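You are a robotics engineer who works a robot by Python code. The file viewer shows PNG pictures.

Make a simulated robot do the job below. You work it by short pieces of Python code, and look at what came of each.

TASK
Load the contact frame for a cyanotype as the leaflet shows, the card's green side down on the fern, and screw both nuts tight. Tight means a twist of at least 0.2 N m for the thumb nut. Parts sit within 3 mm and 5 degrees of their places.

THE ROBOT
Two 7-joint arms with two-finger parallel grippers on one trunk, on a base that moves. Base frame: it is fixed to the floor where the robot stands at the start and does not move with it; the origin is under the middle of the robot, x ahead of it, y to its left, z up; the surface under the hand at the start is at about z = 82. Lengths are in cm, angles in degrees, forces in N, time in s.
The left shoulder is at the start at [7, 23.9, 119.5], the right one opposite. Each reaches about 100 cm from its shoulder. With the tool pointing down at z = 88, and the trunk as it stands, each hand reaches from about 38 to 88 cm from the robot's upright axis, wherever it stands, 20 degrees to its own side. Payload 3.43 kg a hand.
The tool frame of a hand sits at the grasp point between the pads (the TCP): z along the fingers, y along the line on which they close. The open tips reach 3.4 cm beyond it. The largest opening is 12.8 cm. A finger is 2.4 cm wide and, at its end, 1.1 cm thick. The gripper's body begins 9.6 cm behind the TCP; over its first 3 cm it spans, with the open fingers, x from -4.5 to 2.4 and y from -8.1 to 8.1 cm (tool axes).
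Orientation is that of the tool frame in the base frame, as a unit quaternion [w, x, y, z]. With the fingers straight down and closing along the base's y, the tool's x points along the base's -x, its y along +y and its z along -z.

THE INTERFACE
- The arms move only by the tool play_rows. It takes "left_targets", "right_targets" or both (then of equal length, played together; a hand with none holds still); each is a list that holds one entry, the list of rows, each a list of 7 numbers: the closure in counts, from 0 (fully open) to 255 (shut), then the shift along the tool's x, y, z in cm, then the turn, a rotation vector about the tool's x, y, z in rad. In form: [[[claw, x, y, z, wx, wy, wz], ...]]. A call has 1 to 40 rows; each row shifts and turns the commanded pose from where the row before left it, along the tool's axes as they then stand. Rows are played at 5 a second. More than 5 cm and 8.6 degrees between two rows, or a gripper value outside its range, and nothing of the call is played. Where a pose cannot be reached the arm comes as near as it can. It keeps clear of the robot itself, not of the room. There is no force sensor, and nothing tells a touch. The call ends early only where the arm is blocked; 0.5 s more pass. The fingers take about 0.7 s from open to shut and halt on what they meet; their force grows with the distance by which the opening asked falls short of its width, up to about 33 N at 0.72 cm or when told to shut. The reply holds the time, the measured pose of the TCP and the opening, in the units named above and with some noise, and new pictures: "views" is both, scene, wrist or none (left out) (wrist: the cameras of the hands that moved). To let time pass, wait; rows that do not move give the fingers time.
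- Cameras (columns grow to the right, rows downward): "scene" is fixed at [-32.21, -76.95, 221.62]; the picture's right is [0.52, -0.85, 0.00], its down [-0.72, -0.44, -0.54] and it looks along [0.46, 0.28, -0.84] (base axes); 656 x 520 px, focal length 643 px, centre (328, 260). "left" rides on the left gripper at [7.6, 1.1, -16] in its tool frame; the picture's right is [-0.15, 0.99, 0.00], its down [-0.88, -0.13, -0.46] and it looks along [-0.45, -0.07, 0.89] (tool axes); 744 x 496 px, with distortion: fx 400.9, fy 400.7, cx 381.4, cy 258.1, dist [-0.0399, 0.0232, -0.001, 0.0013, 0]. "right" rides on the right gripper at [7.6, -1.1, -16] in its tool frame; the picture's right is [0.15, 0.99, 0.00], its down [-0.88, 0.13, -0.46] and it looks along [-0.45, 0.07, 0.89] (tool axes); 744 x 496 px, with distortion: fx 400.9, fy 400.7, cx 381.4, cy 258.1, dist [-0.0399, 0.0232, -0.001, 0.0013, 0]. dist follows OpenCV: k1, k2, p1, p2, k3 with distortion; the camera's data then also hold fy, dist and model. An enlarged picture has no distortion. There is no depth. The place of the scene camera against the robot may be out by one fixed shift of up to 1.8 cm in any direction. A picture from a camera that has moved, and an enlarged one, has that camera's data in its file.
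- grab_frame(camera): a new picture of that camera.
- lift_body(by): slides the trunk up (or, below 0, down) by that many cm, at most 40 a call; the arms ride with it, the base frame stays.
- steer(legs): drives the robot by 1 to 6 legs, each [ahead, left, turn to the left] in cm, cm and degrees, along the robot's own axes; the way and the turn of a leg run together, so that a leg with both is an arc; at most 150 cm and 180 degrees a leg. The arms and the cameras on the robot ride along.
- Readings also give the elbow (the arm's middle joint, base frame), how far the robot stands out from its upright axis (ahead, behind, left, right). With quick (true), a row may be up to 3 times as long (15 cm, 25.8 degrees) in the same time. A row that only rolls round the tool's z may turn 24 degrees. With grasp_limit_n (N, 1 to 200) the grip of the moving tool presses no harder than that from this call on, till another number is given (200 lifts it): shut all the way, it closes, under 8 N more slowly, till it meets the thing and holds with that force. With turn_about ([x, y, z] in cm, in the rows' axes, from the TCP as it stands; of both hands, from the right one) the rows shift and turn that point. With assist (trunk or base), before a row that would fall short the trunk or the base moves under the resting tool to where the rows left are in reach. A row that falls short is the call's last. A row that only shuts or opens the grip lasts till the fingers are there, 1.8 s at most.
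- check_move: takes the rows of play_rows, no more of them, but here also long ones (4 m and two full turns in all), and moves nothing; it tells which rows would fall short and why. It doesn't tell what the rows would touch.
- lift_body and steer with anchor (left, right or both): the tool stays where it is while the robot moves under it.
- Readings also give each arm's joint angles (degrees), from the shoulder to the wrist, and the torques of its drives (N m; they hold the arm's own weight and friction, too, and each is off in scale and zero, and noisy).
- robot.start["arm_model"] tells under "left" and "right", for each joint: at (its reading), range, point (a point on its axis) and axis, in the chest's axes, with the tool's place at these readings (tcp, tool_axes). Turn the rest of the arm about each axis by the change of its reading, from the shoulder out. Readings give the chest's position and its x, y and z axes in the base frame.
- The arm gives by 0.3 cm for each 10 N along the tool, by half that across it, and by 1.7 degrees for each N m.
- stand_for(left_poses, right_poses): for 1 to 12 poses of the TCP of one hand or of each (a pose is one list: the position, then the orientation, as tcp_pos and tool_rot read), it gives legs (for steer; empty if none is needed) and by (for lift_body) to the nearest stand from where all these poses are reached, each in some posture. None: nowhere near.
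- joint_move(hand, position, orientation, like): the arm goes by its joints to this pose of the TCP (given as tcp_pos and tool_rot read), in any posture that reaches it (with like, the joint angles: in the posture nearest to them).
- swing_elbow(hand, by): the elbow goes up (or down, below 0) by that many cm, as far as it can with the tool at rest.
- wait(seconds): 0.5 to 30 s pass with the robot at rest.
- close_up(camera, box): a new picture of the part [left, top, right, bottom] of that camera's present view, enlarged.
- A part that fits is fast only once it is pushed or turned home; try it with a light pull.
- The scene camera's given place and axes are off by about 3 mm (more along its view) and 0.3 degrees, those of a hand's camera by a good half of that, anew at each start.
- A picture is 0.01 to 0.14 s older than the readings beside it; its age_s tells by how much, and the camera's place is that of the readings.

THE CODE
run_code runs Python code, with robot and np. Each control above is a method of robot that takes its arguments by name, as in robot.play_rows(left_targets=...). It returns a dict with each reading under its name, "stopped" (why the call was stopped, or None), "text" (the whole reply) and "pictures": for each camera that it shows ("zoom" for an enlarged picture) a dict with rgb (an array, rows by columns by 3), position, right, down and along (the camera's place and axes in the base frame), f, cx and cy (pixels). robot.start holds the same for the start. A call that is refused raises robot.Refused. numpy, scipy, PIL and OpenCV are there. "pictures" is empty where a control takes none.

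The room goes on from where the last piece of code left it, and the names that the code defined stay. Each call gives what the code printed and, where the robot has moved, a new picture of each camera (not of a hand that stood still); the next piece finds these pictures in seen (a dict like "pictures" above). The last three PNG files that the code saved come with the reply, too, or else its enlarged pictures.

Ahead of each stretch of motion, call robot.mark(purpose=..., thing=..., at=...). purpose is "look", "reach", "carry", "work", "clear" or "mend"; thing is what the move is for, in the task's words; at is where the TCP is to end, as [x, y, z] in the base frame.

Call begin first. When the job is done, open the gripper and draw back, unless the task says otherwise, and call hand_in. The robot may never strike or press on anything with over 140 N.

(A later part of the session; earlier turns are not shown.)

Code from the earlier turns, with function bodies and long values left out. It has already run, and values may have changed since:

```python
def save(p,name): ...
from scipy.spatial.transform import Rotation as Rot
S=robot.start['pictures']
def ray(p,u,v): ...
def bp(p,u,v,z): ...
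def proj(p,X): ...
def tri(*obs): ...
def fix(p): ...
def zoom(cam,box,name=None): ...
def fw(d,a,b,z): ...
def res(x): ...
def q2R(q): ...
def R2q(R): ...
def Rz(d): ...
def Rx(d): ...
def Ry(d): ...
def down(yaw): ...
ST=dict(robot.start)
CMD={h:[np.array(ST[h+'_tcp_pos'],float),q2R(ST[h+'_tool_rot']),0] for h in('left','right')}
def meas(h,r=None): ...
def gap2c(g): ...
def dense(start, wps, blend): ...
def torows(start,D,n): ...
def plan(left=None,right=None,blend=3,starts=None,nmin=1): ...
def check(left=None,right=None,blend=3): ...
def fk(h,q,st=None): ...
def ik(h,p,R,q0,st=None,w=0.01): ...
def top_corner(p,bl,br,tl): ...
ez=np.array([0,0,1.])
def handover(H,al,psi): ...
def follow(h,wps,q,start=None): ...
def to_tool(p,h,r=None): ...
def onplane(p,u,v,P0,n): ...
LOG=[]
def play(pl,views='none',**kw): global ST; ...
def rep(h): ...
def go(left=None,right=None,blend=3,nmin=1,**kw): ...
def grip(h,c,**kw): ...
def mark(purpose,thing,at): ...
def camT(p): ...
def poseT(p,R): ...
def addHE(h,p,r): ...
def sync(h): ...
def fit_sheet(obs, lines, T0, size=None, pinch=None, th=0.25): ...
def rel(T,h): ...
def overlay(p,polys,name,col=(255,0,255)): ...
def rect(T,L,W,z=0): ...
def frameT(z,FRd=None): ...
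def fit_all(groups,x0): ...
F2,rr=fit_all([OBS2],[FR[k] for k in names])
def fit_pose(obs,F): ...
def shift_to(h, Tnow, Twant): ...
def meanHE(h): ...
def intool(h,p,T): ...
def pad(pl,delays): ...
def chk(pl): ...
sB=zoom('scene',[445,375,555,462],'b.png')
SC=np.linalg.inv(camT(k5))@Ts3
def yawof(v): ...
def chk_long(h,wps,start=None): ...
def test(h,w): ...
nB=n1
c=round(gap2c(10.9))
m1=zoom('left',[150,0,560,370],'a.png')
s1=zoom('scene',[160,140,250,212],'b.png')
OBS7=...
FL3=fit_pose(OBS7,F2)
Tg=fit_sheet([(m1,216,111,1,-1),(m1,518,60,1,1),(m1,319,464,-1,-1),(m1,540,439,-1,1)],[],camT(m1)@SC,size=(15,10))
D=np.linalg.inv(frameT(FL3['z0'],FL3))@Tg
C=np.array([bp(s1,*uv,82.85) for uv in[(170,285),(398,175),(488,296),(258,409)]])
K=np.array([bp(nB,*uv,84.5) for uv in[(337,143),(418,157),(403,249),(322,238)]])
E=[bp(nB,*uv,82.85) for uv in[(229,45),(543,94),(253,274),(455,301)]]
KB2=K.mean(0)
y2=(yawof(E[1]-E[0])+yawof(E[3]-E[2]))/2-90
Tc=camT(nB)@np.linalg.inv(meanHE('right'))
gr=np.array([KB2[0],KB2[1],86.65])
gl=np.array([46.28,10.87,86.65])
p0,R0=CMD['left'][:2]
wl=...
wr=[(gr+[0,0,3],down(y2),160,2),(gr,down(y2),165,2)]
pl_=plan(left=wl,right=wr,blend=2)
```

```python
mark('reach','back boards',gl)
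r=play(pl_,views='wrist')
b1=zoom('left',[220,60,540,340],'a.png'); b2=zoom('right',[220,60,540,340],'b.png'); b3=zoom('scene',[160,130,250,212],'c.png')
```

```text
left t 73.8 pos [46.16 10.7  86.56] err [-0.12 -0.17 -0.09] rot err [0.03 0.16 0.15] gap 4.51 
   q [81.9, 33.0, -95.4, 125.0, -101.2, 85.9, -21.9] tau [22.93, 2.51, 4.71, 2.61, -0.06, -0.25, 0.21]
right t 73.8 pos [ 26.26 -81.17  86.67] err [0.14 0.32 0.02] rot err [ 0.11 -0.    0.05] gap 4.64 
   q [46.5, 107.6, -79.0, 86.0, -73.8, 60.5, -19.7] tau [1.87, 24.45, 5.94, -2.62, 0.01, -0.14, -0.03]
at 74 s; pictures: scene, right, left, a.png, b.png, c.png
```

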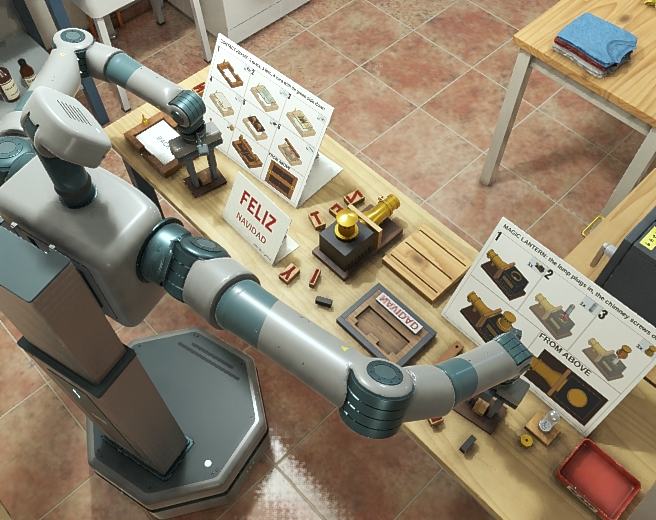

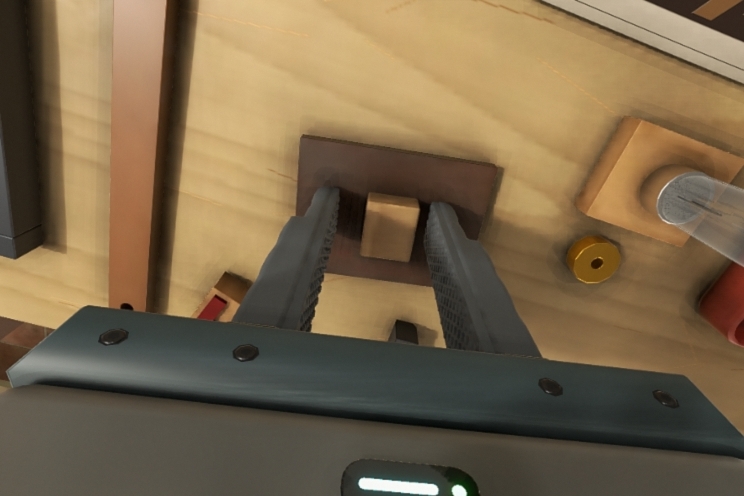

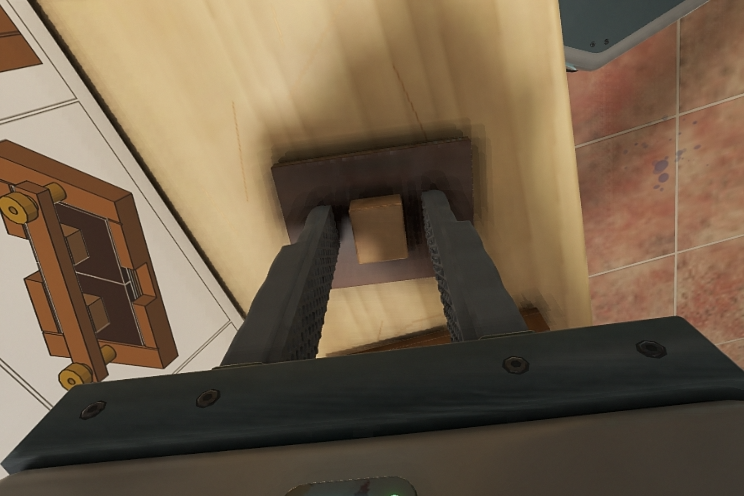

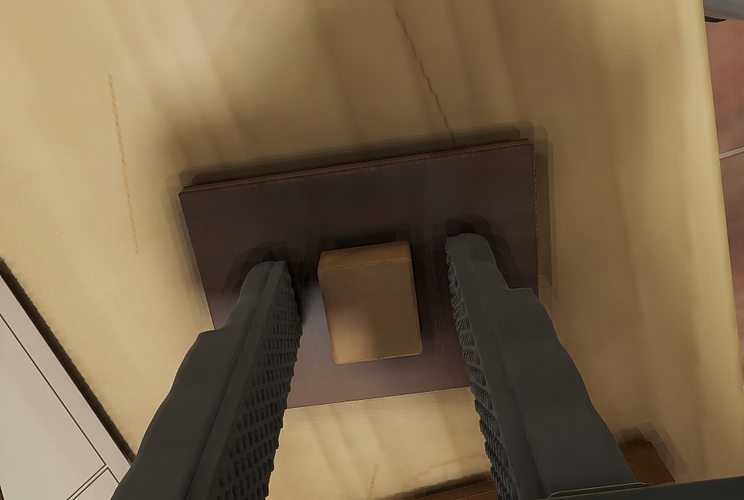

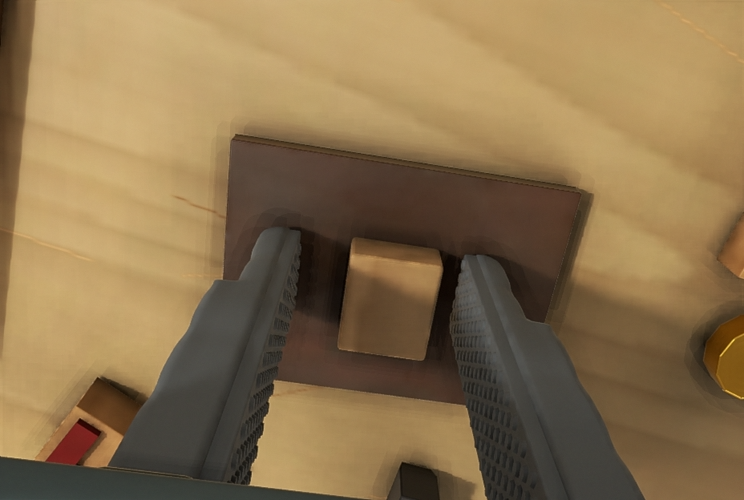

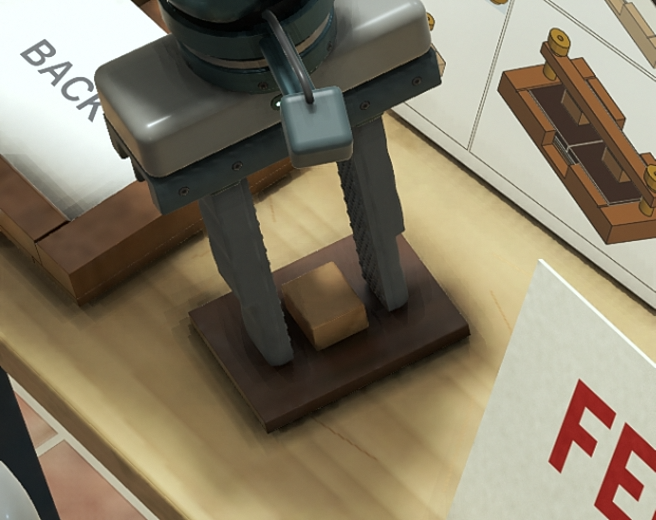

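```python
mark('reach','back boards',gl)
r=play({h:([[255,0,0,0,0,0,0]],[[CMD[h][0],CMD[h][1],255]]) for h in('left','right')},grasp_limit_n=25,views='wrist')
b1=zoom('left',[250,110,510,310],'a.png'); b2=zoom('right',[260,110,520,310],'b.png'); nN=zoom('right',[530,190,680,310],'c.png'); stN=ST; nBfull2=seen['right']
addHE('left',b1,ST); addHE('right',b2,ST)
```

```text
left t 75.1 pos [46.16 10.74 86.6 ] err [-0.12 -0.13 -0.05] rot err [0.23 0.28 0.15] gap 2.53 
   q [82.0, 33.0, -95.3, 124.9, -101.0, 86.0, -22.0] tau [24.11, 1.22, 4.78, 2.84, -0.18, -0.04, 0.22]
right t 75.1 pos [ 26.31 -81.15  86.68] err [0.19 0.34 0.03] rot err [-0.    0.    0.05] gap 2.51 
   q [46.4, 107.6, -78.9, 86.1, -73.9, 60.4, -19.6] tau [2.15, 25.56, 5.26, -2.35, 0.23, 0.14, -0.14]
at 75 s; pictures: scene, right, left, a.png, b.png, c.png
```

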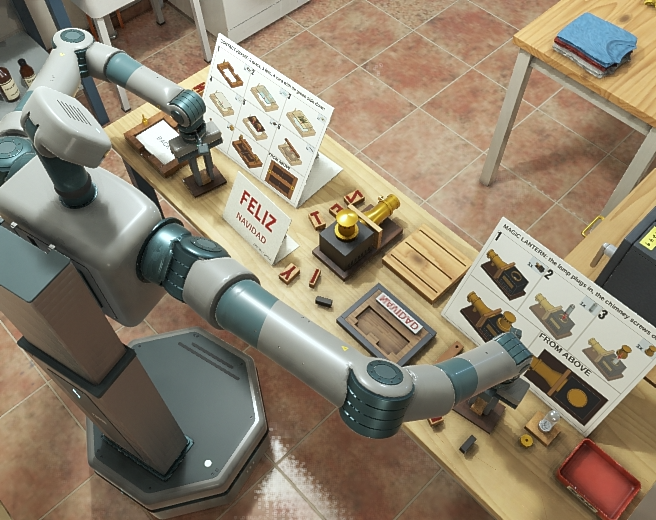

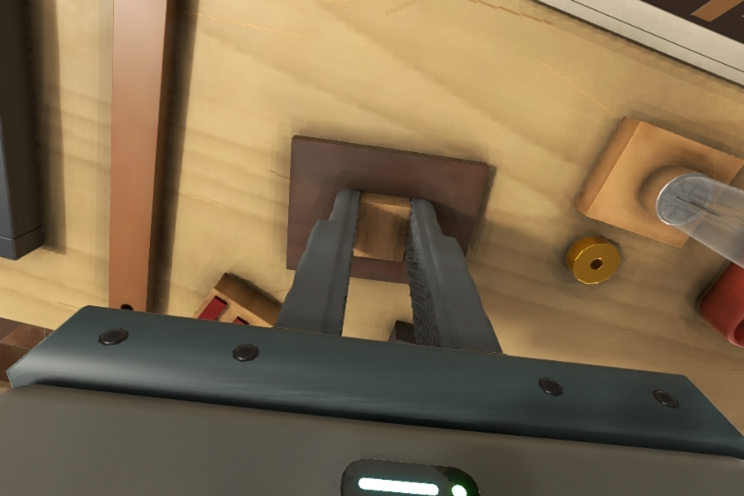

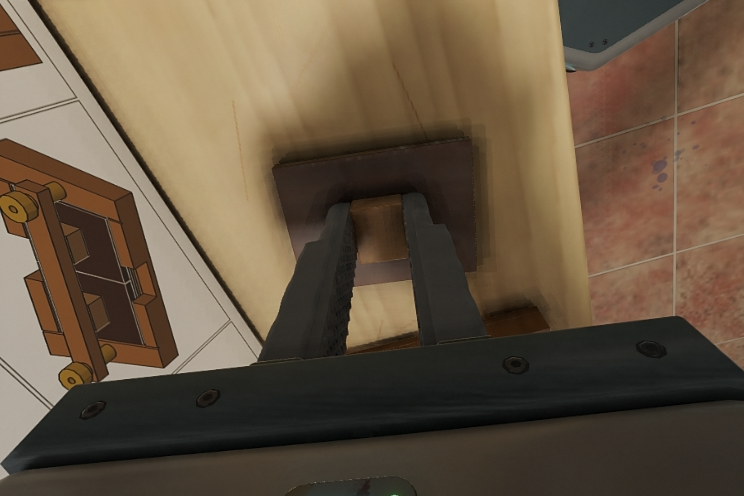

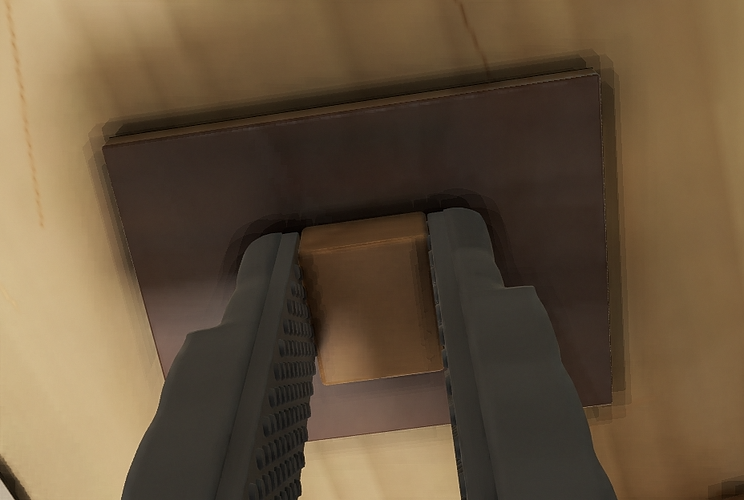

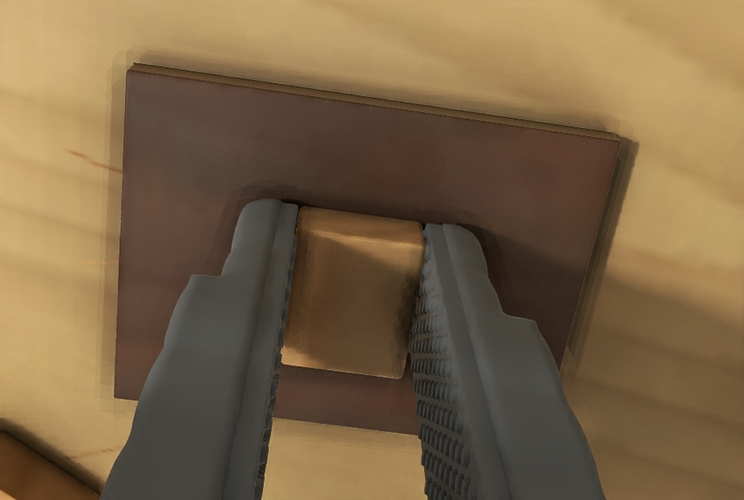

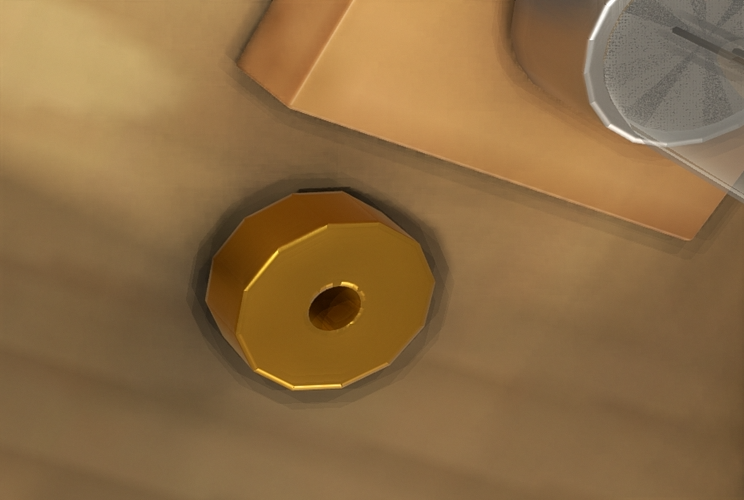

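```python
def board_fit(p,A,B,C,e1,e2,z=82.85):
    P=[bp(p,*uv,z) for uv in(A,B,C,e1,e2)]
    u=P[1]-P[0];L=np.linalg.norm(u);u/=L;w=np.cross(ez,u)
    Wd=[abs((q-P[0])@w) for q in P[2:]];sg=np.sign((P[2]-P[0])@w)
    c=(P[0]+P[1])/2+sg*w*np.mean(Wd)/2;print('L',round(L,2),'W',np.round(Wd,2),'c',c,'yaw',yawof(u),'C along',(P[2]-P[0])@u)
    return poseT(c,np.array([np.cross(u,-ez),u,-ez]).T)
Tb1=board_fit(b1,(103,146),(598,73),(611,404),(308,441),(450,424)); A1=intool('left',b1,Tb1); BC1=np.linalg.inv(camT(b1))@Tb1
Tb2=board_fit(b2,(127,70),(618,140),(114,397),(274,417),(418,435)); A2=intool('right',b2,Tb2); BC2=np.linalg.inv(camT(b2))@Tb2
print('nut1',tri((nN,336,306),(nB,709,256)),bp(nN,336,306,83.4))
```

```text
L 9.85 W [7.4  7.36 7.39] c [46.32 11.03 82.85] yaw 155.17643844050147 C along 9.828041136391974
in tool [-0.37 -0.12  3.8 ] [ 0.23 -0.03  0.19]
L 9.7 W [7.23 7.25 7.26] c [ 26.18 -81.08  82.85] yaw -94.56890067043332 C along -0.017556584320574005
in tool [-0.14 -0.09  3.76] [ 0.04 -0.03 -0.41]
nut1 (array([ 24.37, -93.2 ,  82.96]), [0.02, 0.02]) [ 24.6  -92.93  83.4 ]
at 75 s; pictures: none, as the robot has not moved
```

```python
def board_fit2(p,pts,L0=9.9):
    z=82.85
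    for i in range(3):
        P=[bp(p,*uv,z) for uv in pts[:2]];L=np.linalg.norm(P[1]-P[0]);z=p['position'][2]-(p['position'][2]-z)*L0/L
    return board_fit(p,*pts,z=z)
Tb1=board_fit2(b1,[(103,146),(598,73),(611,404),(308,441),(450,424)]); A1=intool('left',b1,Tb1); BC1=np.linalg.inv(camT(b1))@Tb1
Tb2=board_fit2(b2,[(127,70),(618,140),(114,397),(274,417),(418,435)]); A2=intool('right',b2,Tb2); BC2=np.linalg.inv(camT(b2))@Tb2
FN=dict(F2); FN.update(x=50.88,y=29.05,yaw=-15.5,z0=82.22)
def fT(F,a,b,z,yo=90): return poseT(fw(F,a,b,z),down(F['yaw']+yo))
sync('left')
Th=fT(FN,3.75,0,3.7)@np.linalg.inv(A1); ph,Rh=Th[:3,3],Th[:3,:3]
p0,R0=CMD['left'][:2]
wl=[(p0+[0,0,3],R0,255,2),(p0+[0,1,9.5],R0,255),(ph+[0,0,6.5],Rh,255),(ph,Rh,255,2)]
pl_=plan(left=wl,blend=2.5)
if chk(pl_):
    mark('carry','back board',ph)
    r=play(pl_,views='wrist')
    m1=zoom('left',[170,0,550,200],'a.png'); m2=zoom('left',[230,110,540,320],'b.png'); m3=zoom('scene',[115,95,215,190],'c.png')
```

```text
L 9.9 W [7.43 7.4  7.42] c [46.34 11.07 82.75] yaw 155.17643844050147 C along 9.877508064833592
in tool [-0.41 -0.12  3.9 ] [ 0.23 -0.03  0.19]
L 9.9 W [7.38 7.39 7.41] c [ 26.02 -81.09  82.45] yaw -94.56890067043332 C along -0.017913808233446984
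in tool [-0.3  -0.07  4.16] [ 0.04 -0.03 -0.41]
13 every row is in reach
left t 78.2 pos [51.77 32.44 89.79] err [ 0.1   0.14 -0.03] rot err [ 0.08 -0.    0.19] gap 2.53 
   q [84.0, 59.8, -91.4, 117.8, -95.7, 85.6, -46.9] tau [19.15, 3.42, 5.0, 2.37, -0.26, -0.21, 0.24]
at 78 s; pictures: scene, left, a.png, b.png, c.png
```

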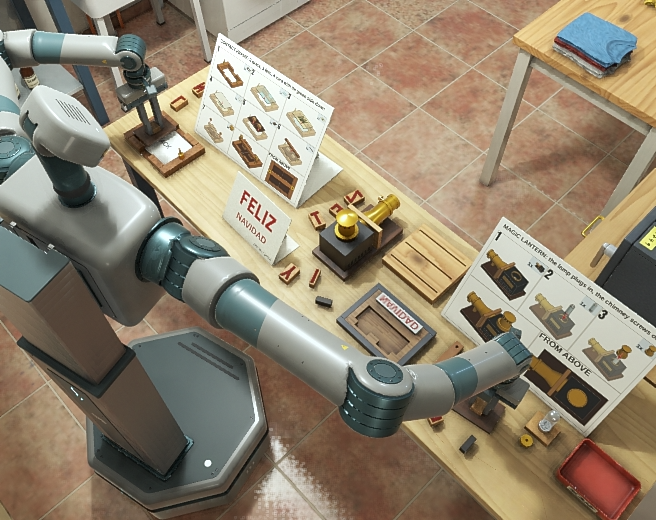

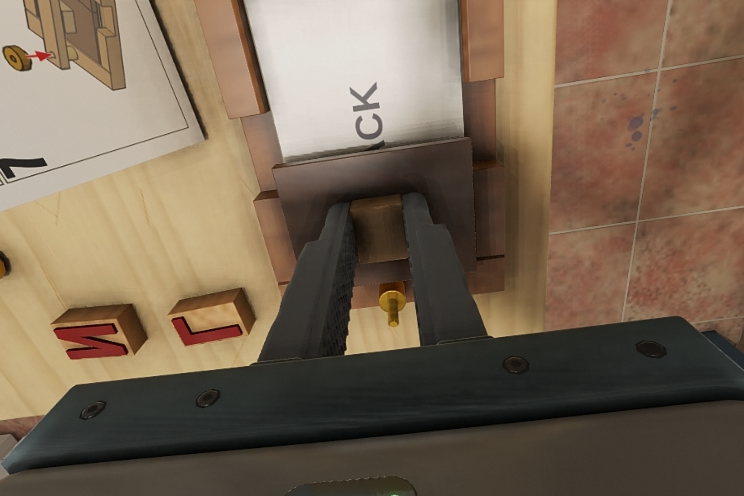

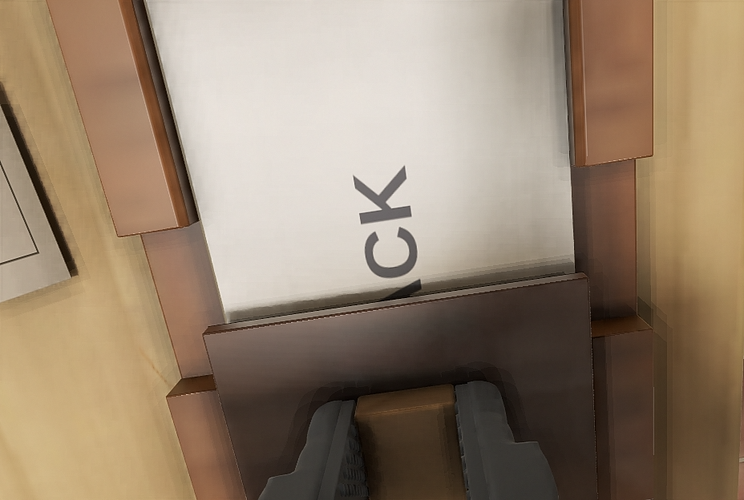

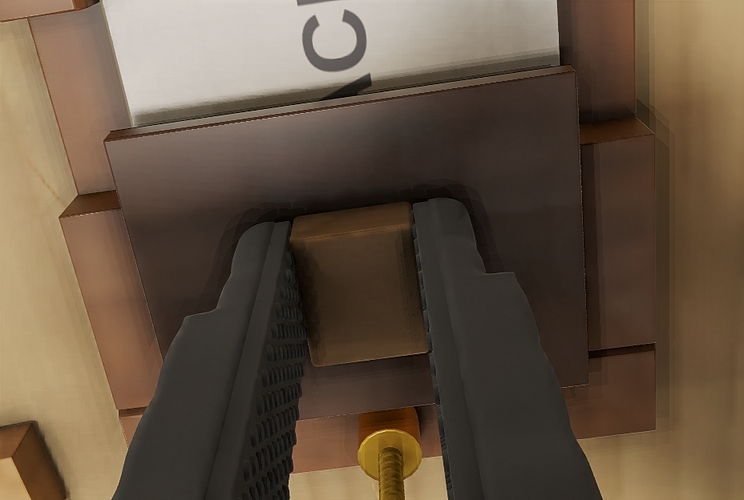

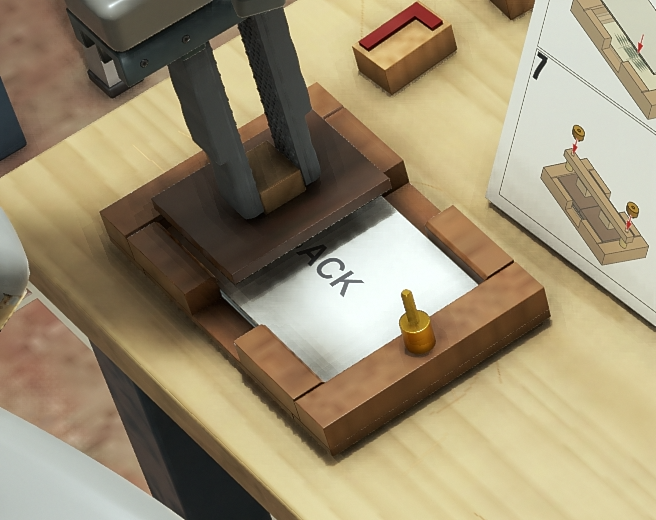

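```python
OBS8=[(m1,117,236,'-N,Lb,h'),(m1,652,156,'-N,-Lb,h'),(m2,60,217,'N,Lb,h'),(m2,655,135,'N,-Lb,h'),(m2,118,411,'Pa,Lb,h'),(m2,655,343,'Pa,-Lb,h'),(m2,655,429,'La,-Lb,h'),(m2,390,455,'Sa,0,hc'),(seen['left'],394,322,'Sa,0,hs')]
FL4=fit_pose(OBS8,F2)
Tb=camT(m2)@BC1; print(proj(m2,rect(Tb,7.41,9.9)))
D=np.linalg.inv(fT(FL4,0,0,0))@Tb; print('in frame',D[:3,3],np.degrees(Rot.from_matrix(D[:3,:3]).as_rotvec()))
# board and frame as the scene camera sees them
FS=fit_pose([(m3,100,210,'La,-Lb,h'),(m3,319,82,'La,Lb,h'),(m3,544,287,'-La,Lb,h'),(m3,326,428,'-La,-Lb,h'),(m3,406,293,'-Sa,0,hs'),(m3,550,315,'-La,Lb,0'),(m3,333,454,'-La,-Lb,0')],F2)
m3c=dict(m3); m3c['position']=m3['position']+fw(FL4,0,0,2)-fw(FS,0,0,2)
for a,b in[((232,276),(575,71)),((388,180),(105,141))]:
    X,e=tri((m3c,*a),(m2,*b)); print(np.linalg.inv(fT(FL4,0,0,0))@np.r_[X,1],e)
```

```text
pose [ 50.86  28.93 -15.48  82.18] res mm [ 0.5  0.8  0.1  0.3 -0.4 -0.8 -0.1 -1.1 -0.1 -0.1  0.  -0.   0.1  0.2  0.   0.1 -0.2  0.7]
[[575.19  69.85]
 [104.33 139.29]
 [184.75 434.93]
 [588.46 383.73]]
in frame [-3.95  0.   -3.68] [ 0.01  0.03 -0.2 ]
pose [ 51.81  29.97 -15.69  80.88] res mm [ 0.5  0.3 -0.5  0.1  0.2  0.1 -1.1 -0.4  0.4 -0.3  0.5 -0.  -0.1  0.2]
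[-0.31  4.99 -3.49  1.  ] [0.02, 0.02]
[-0.35 -4.96 -3.5   1.  ] [0.05, 0.05]
at 78 s; pictures: none, as the robot has not moved
```

```python
sync('left'); p0,R0=CMD['left'][:2]
fa=Rz(FL4['yaw'])@[0,1,0]; fb=Rz(FL4['yaw'])@[1,0,0]
p1=p0-0.24*fa+[0,0,-2.03]; R1=Rz(-0.2)@R0
mark('carry','back board',p1)
r=go(left=[(p1+[0,0,1.5],R1,255,0.5),(p1,R1,255,0.45)],blend=0.1,views='wrist')
m1=zoom('left',[170,0,550,200],'a.png'); m2=zoom('left',[230,110,540,340],'b.png'); m3=zoom('scene',[115,95,215,190],'c.png')
```

```text
left t 79.4 pos [51.7  32.16 88.22] err [-0.01 -0.05  0.46] rot err [ 0.06 -0.16  0.39] gap 2.53 
   q [82.3, 59.5, -91.9, 117.7, -97.4, 84.2, -46.6] tau [14.47, 3.09, 2.74, 1.71, -0.12, -0.13, 0.12]
at 79 s; pictures: scene, left, a.png, b.png, c.png
```

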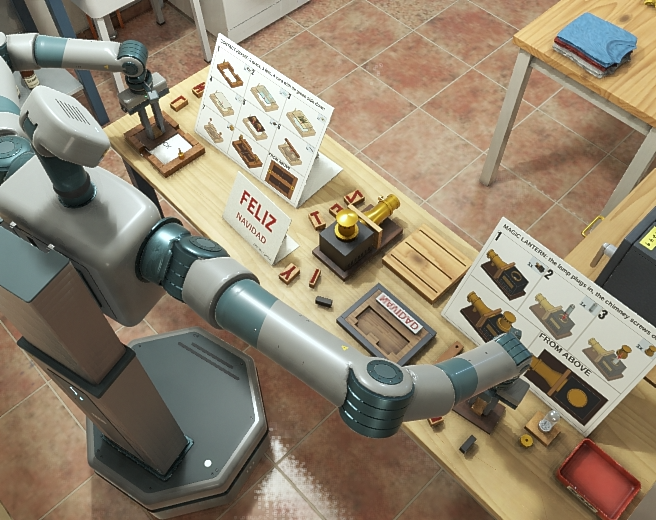

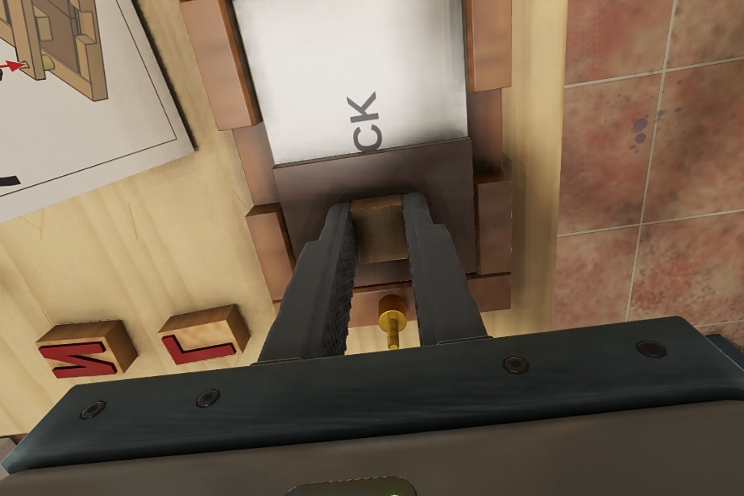

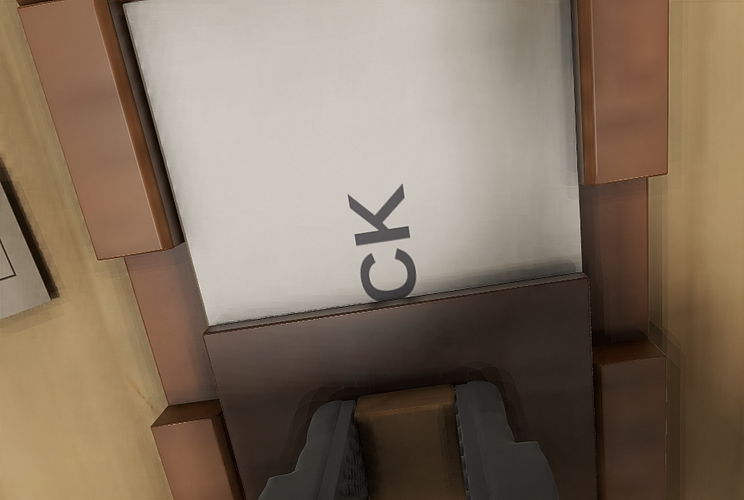

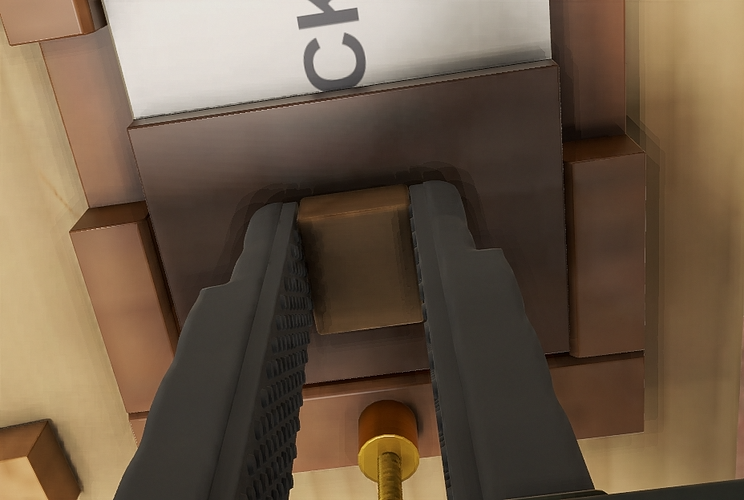

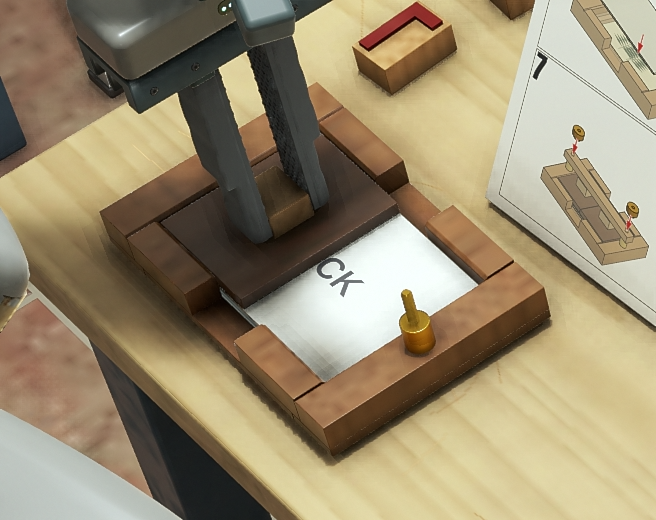

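```python
OBS9=[(m1,18,8,'-Pa,Lb,h'),(m1,98,259,'-N,Lb,h'),(m1,667,175,'-N,-Lb,h'),(m2,69,232,'N,Lb,h'),(m2,645,152,'N,-Lb,h'),(m2,128,414,'Pa,Lb,h'),(m2,644,350,'Pa,-Lb,h'),(m2,644,431,'La,-Lb,h'),(m2,388,458,'Sa,0,hc')]
FL4=fit_pose(OBS9,F2)
Tb=camT(m2)@BC1; print(proj(m2,rect(Tb,7.41,9.9)))
Ti=np.linalg.inv(fT(FL4,0,0,0))
D=Ti@Tb; print('in frame',D[:3,3],np.degrees(Rot.from_matrix(D[:3,:3]).as_rotvec()))
for uv in[(134,119),(551,59)]: print('bottom corner if on card',(Ti@np.r_[bp(m2,*uv,FL4['z0']+1.18),1])[:3])
for z in(1.8,2.0,2.2): print(z,[(Ti@np.r_[bp(m2,*uv,FL4['z0']+z),1])[:2] for uv in[(128,129),(559,66),(568,351)]])
m3c=dict(m3); m3c['position']=m3['position']+fw(FL4,0,0,2)-fw(FS,0,0,2)
m5=zoom('scene',[135,128,185,168],'a.png'); m6=zoom('left',[440,110,530,200],'b.png'); m7=zoom('left',[235,130,325,220],'c.png')
```

```text
pose [ 51.    28.98 -15.38  82.21] res mm [-0.2 -0.6  0.3  1.1 -0.1  0.3  0.1 -0.7 -0.1 -0.6  0.1  0.1 -0.1  0.  -0.2  0.1  0.3  0.3]
[[557.36  63.82]
 [127.57 127.2 ]
 [200.98 397.06]
 [569.48 350.33]]
in frame [-3.61  0.08 -2.17] [ 0.05 -0.05 -0.09]
bottom corner if on card [ 0.05 -4.98 -1.18]
bottom corner if on card [ 0.03  5.07 -1.18]
1.8 [array([-0.03, -4.99]), array([-0.02,  5.12]), array([-7.53,  5.06])]
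2.0 [array([ 0.01, -4.93]), array([0.02, 5.09]), array([-7.42,  5.03])]
2.2 [array([ 0.06, -4.87]), array([0.06, 5.05]), array([-7.3 ,  4.99])]
at 79 s; pictures: a.png, b.png, c.png
```

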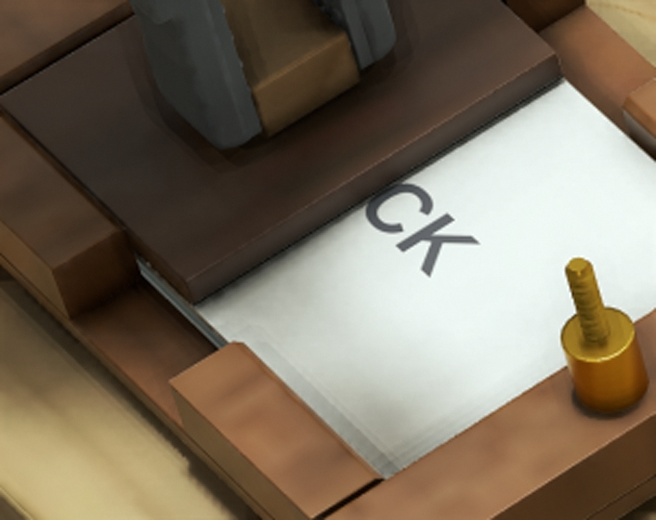

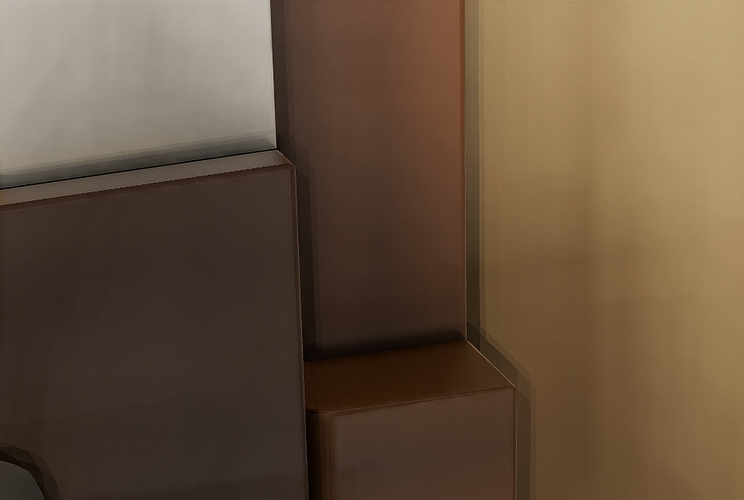

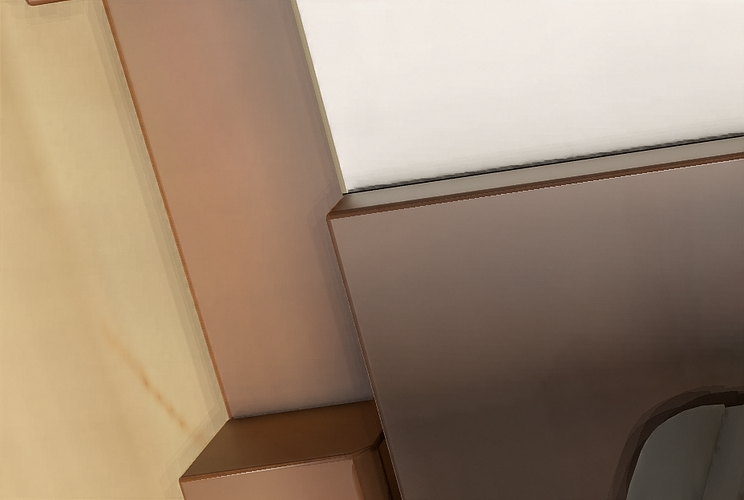

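```python
p0,R0=CMD['left'][:2]
p1=p0+[0,0,0.42]; p2=p1+0.13*fa
mark('carry','back board',p2)
c=round(gap2c(3.8))
rows=[[255]+list(R0.T@(p1-p0))+[0,0,0],[255]+list(R0.T@(p2-p1))+[0,0,0],[255,0,0,0,0,0,0]]
r=play({'left':(rows,[[p1,R0,255],[p2,R0,255],[p2,R0,255]])})
mark('clear','back board',p2)
r=grip('left',c,views='wrist')
m2=zoom('left',[230,110,540,340],'b.png'); m5=zoom('scene',[115,95,215,190],'a.png')
lz=zoom('scene',[180,20,280,100],'c.png')
```

```text
left t 80.2 pos [51.64 32.21 88.38] err [-0.1  -0.12  0.2 ] rot err [-0.01 -0.07  0.39] gap 2.53 
   q [82.4, 59.7, -91.8, 117.8, -97.3, 84.3, -46.6] tau [18.48, 4.62, 5.38, 2.65, -0.02, 0.29, 0.18]
left t 80.8 pos [51.54 32.37 88.37] err [-0.2   0.04  0.19] rot err [-0.01 -0.07  0.39] gap 3.81 
   q [82.4, 59.8, -91.8, 117.8, -97.3, 84.3, -46.8] tau [19.62, 3.09, 5.13, 2.59, -0.06, -0.05, 0.23]
at 81 s; pictures: scene, left, b.png, a.png, c.png
```

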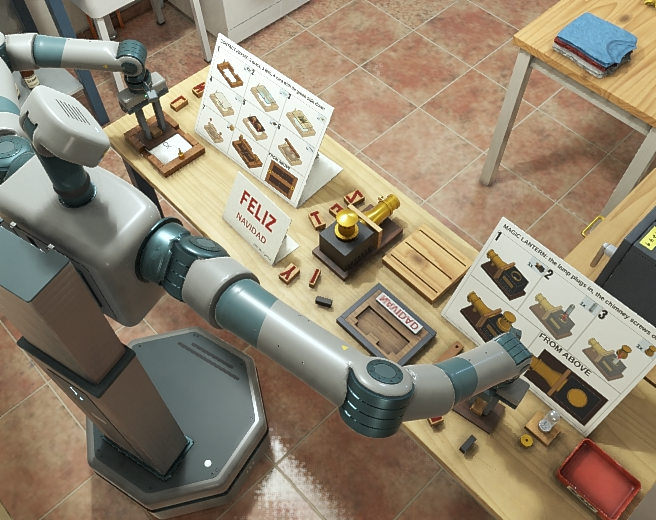

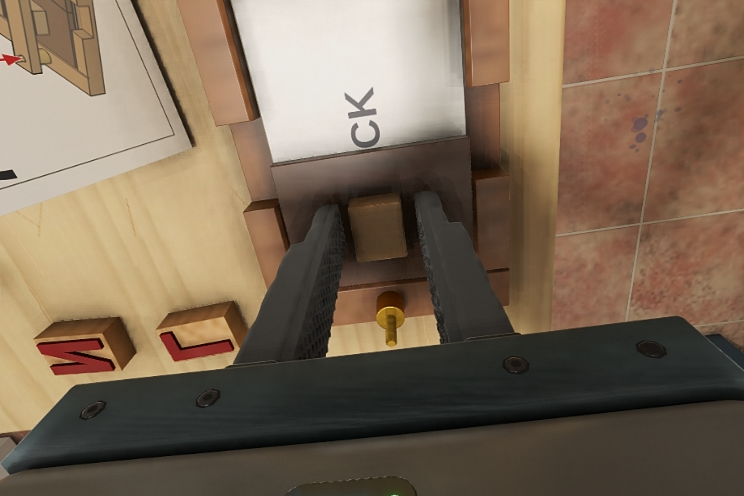

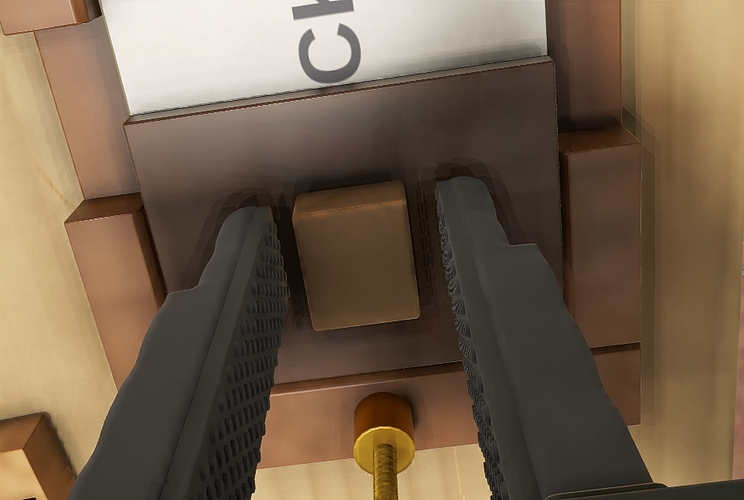

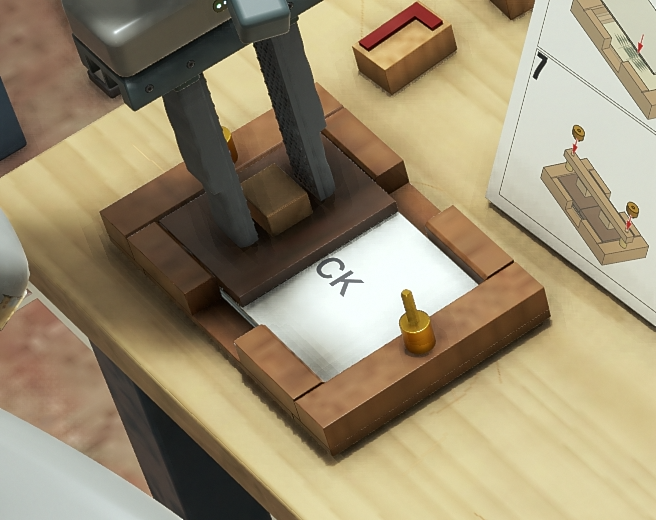

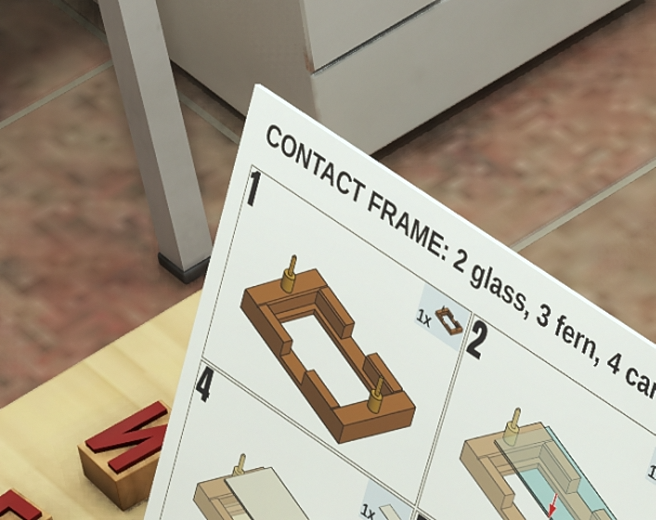

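```python
L0=seen['left']
le=zoom('left',[0,110,220,257],'a.png')
o,d1=ray(L0,193,147);_,d2=ray(L0,0,215);n=np.cross(d1,d2);n/=np.linalg.norm(n)
TL=onplane(lz,255,84,o,n);BL=bp(L0,193,147,82.1);print('top-left',TL,'bottom-left',BL)
for lg in LOG[-30:]:
    pass
NUT2=np.array([78.1,26.5,83.1])
u=(TL-BL);print('len',np.linalg.norm(u),'yaw',yawof(u))
lu=np.r_[u[:2],0]/np.linalg.norm(u[:2]); lv=np.cross(ez,lu)
print('nut rel. to top corner: along',(NUT2-TL)@lu,'left',(NUT2-TL)@lv)
sync('left'); p0,R0=CMD['left'][:2]
for yaw in(-10,-100,-190,80,170):
    w=[(p0+[0,0,8],R0),(np.array([66,42,100.]),down((yaw+75)/2)),(np.array([78,33,95.]),down(yaw)),(np.array([78.1,26.5,90.]),down(yaw)),(np.array([78.1,26.5,85.8]),down(yaw))]
    Q,e,_=follow('left',w,ST['left_joint angles']);print(yaw,Q[-1],round(e,2),fk('left',Q[-1])[2][[3,5]].ravel()); test('left',w)
```

```text
top-left [ 74.26  22.5  108.15] bottom-left [59.85 25.37 82.1 ]
len 29.902601485398613 yaw -11.25350678313896
nut rel. to top corner: along 2.9861361733624268 left 4.670208730350408
-10 [  82.05   24.27  -89.97   50.79  -93.56   82.99 -163.27] 0.0 [ 46.82  38.6  113.7   78.1   26.5  109.4 ]
18 every row is in reach
-100 [ 106.45   25.66 -145.     98.76 -123.92   35.83 -170.  ] 21.42 [ 45.36  40.84 127.88  59.63  22.55 103.27]
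30 left hand would fall short: row 17, 18, 19, 20, 21, 22, 23, 24, 25, 26, 27, 28, 29 (row 17: joint 7 at its end (1 is at the shoulder); short by 1.4 cm and 7.0 degrees; another posture of the arm reaches the last pose; with assist 
-190 [  79.16   13.25 -145.      4.   -162.    -91.14 -170.  ] 33.97 [ 47.69  31.97 108.74  80.04  40.22 103.35]
41 left hand would fall short: row 17, 18, 19, 20, 21, 22, 23, 24, 25, 26, 27, 28, 29, 30, 31, 32, 33, 34, 35, 36, 37, 38, 39 (row 17: joint 7 at its end (1 is at the shoulder); short by 1.0 cm and 8.0 degrees; another posture of the
80 [ 82.1   24.26 -90.08  50.76 -93.46  82.95 -73.29] 0.0 [ 46.82  38.6  113.72  78.11  26.51 109.4 ]
15 every row is in reach
170 [ 82.15  24.29 -90.24  50.81 -93.34  82.87  16.74] 0.0 [ 46.82  38.62 113.76  78.1   26.51 109.4 ]
19 every row is in reach
at 81 s; pictures: scene, a.png
```

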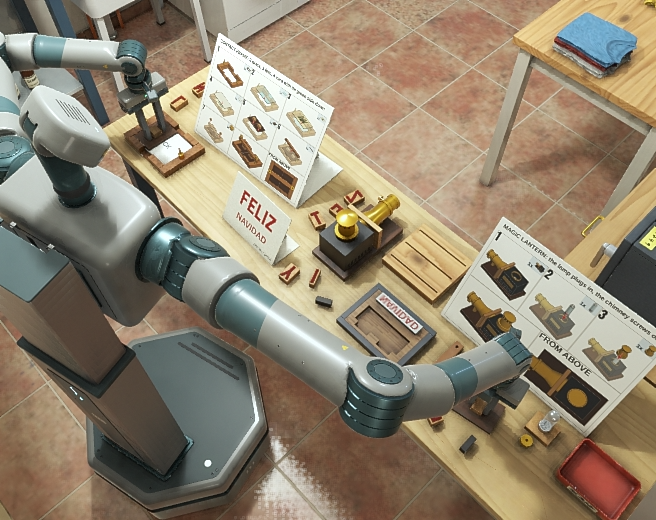

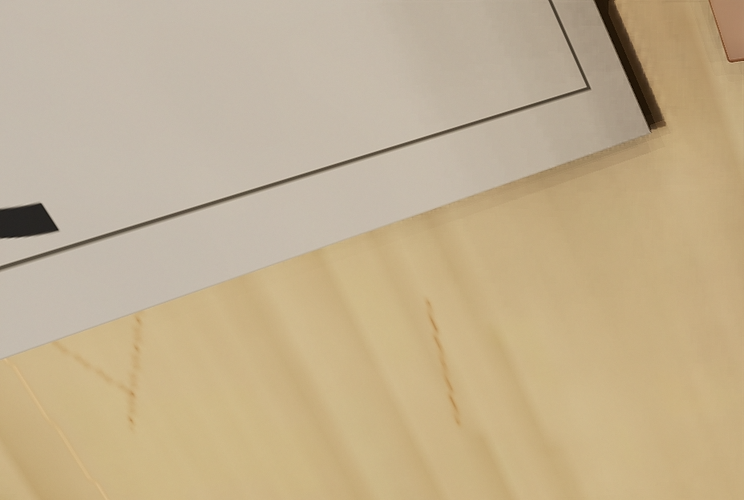

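```python
w1=zoom('scene',[85,20,195,130])
_,_,pts,axs=fk('left',ST['left_joint angles'])
def circ(c,a,r):
    e1=np.cross(a,[0.3,0.2,1]);e1/=np.linalg.norm(e1);e2=np.cross(a,e1);return [c+r*(np.cos(t)*e1+np.sin(t)*e2) for t in np.linspace(0,2*np.pi,24)]
pL,RLm=meas('left'); wc=pL-23.6*RLm[:,2]
polys=[circ(wc+s*4*axs[5],axs[5],3.5) for s in(-1,1)]+[circ(pL-d*RLm[:,2],RLm[:,2],4) for d in(15,18)]+[[pL+RLm@[x,y,z] for x,y in((-4.5,-6.9),(2.4,-6.9),(2.4,6.9),(-4.5,6.9))] for z in(-9.6,-14)]
overlay(w1,polys,'a.png'); save(w1,'b.png')
w2=zoom('scene',[465,305,565,410]); _,_,pts,axs=fk('right',ST['right_joint angles']); pR,RRm=meas('right'); wc=pR-23.6*RRm[:,2]
overlay(w2,[circ(wc+s*4*axs[5],axs[5],3.5) for s in(-1,1)],'c.png')
```

```text
at 81 s; pictures: a.png, b.png, c.png
```

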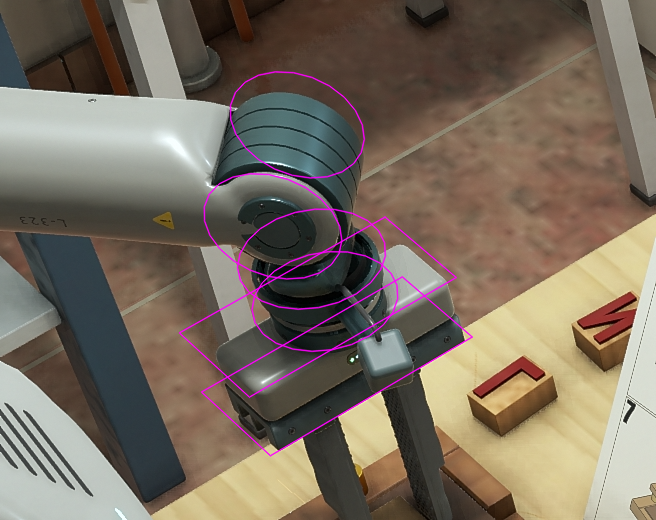

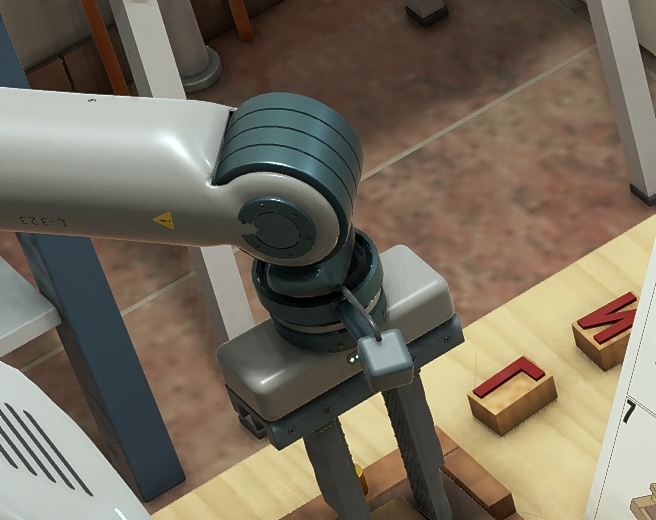

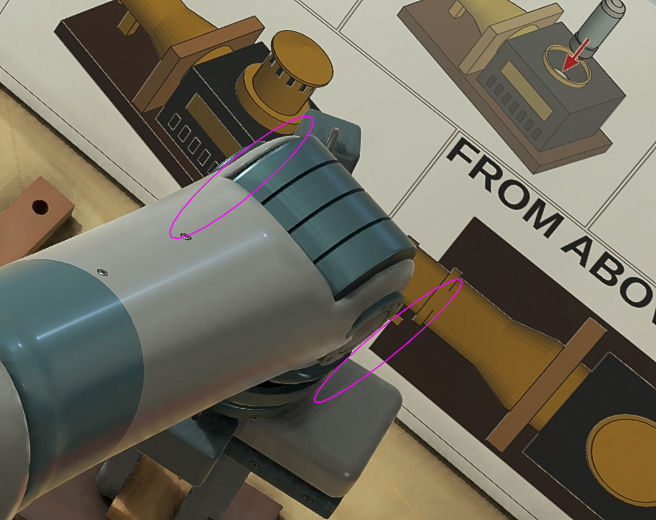

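```python
sync('left'); p0,R0=CMD['left'][:2]
Rn=Rot.from_rotvec(-np.radians(2)*lu).as_matrix()@down(169); print('tool z',Rn[:,2],lv)
hv=np.array([78.1,26.5,90.5])+2.5*lv
w=[(p0+[0,0,2.5],R0,None,2),(p0+[0,0,7],R0),(np.array([66,40,96.]),down(120),170),(hv+4*lv+[0,0,2],Rn,170),(hv,Rn,170,2)]
pl_=plan(left=w)
if chk(pl_):
    mark('reach','thumb nut',[78.1,26.5,85.9])
    r=play(pl_,views='wrist'); print(ST['left_elbow'])
    u1=zoom('left',[230,90,530,300],'a.png'); u2=zoom('scene',[150,0,280,100],'b.png')
```

```text
tool z [-0.01 -0.03 -1.  ] [ 0.2   0.98 -0.  ]
18 every row is in reach
left t 84.9 pos [78.68 29.25 90.38] err [ 0.09  0.3  -0.12] rot err [ 0.17  0.13 -0.14] gap 4.21 
   q [84.7, 27.0, -87.0, 50.5, -92.0, 87.0, 12.2] tau [32.47, 2.58, 3.81, 2.38, -0.15, -0.24, 0.2]
[46.7, 40.58, 115.86]
at 85 s; pictures: scene, left, a.png, b.png
```

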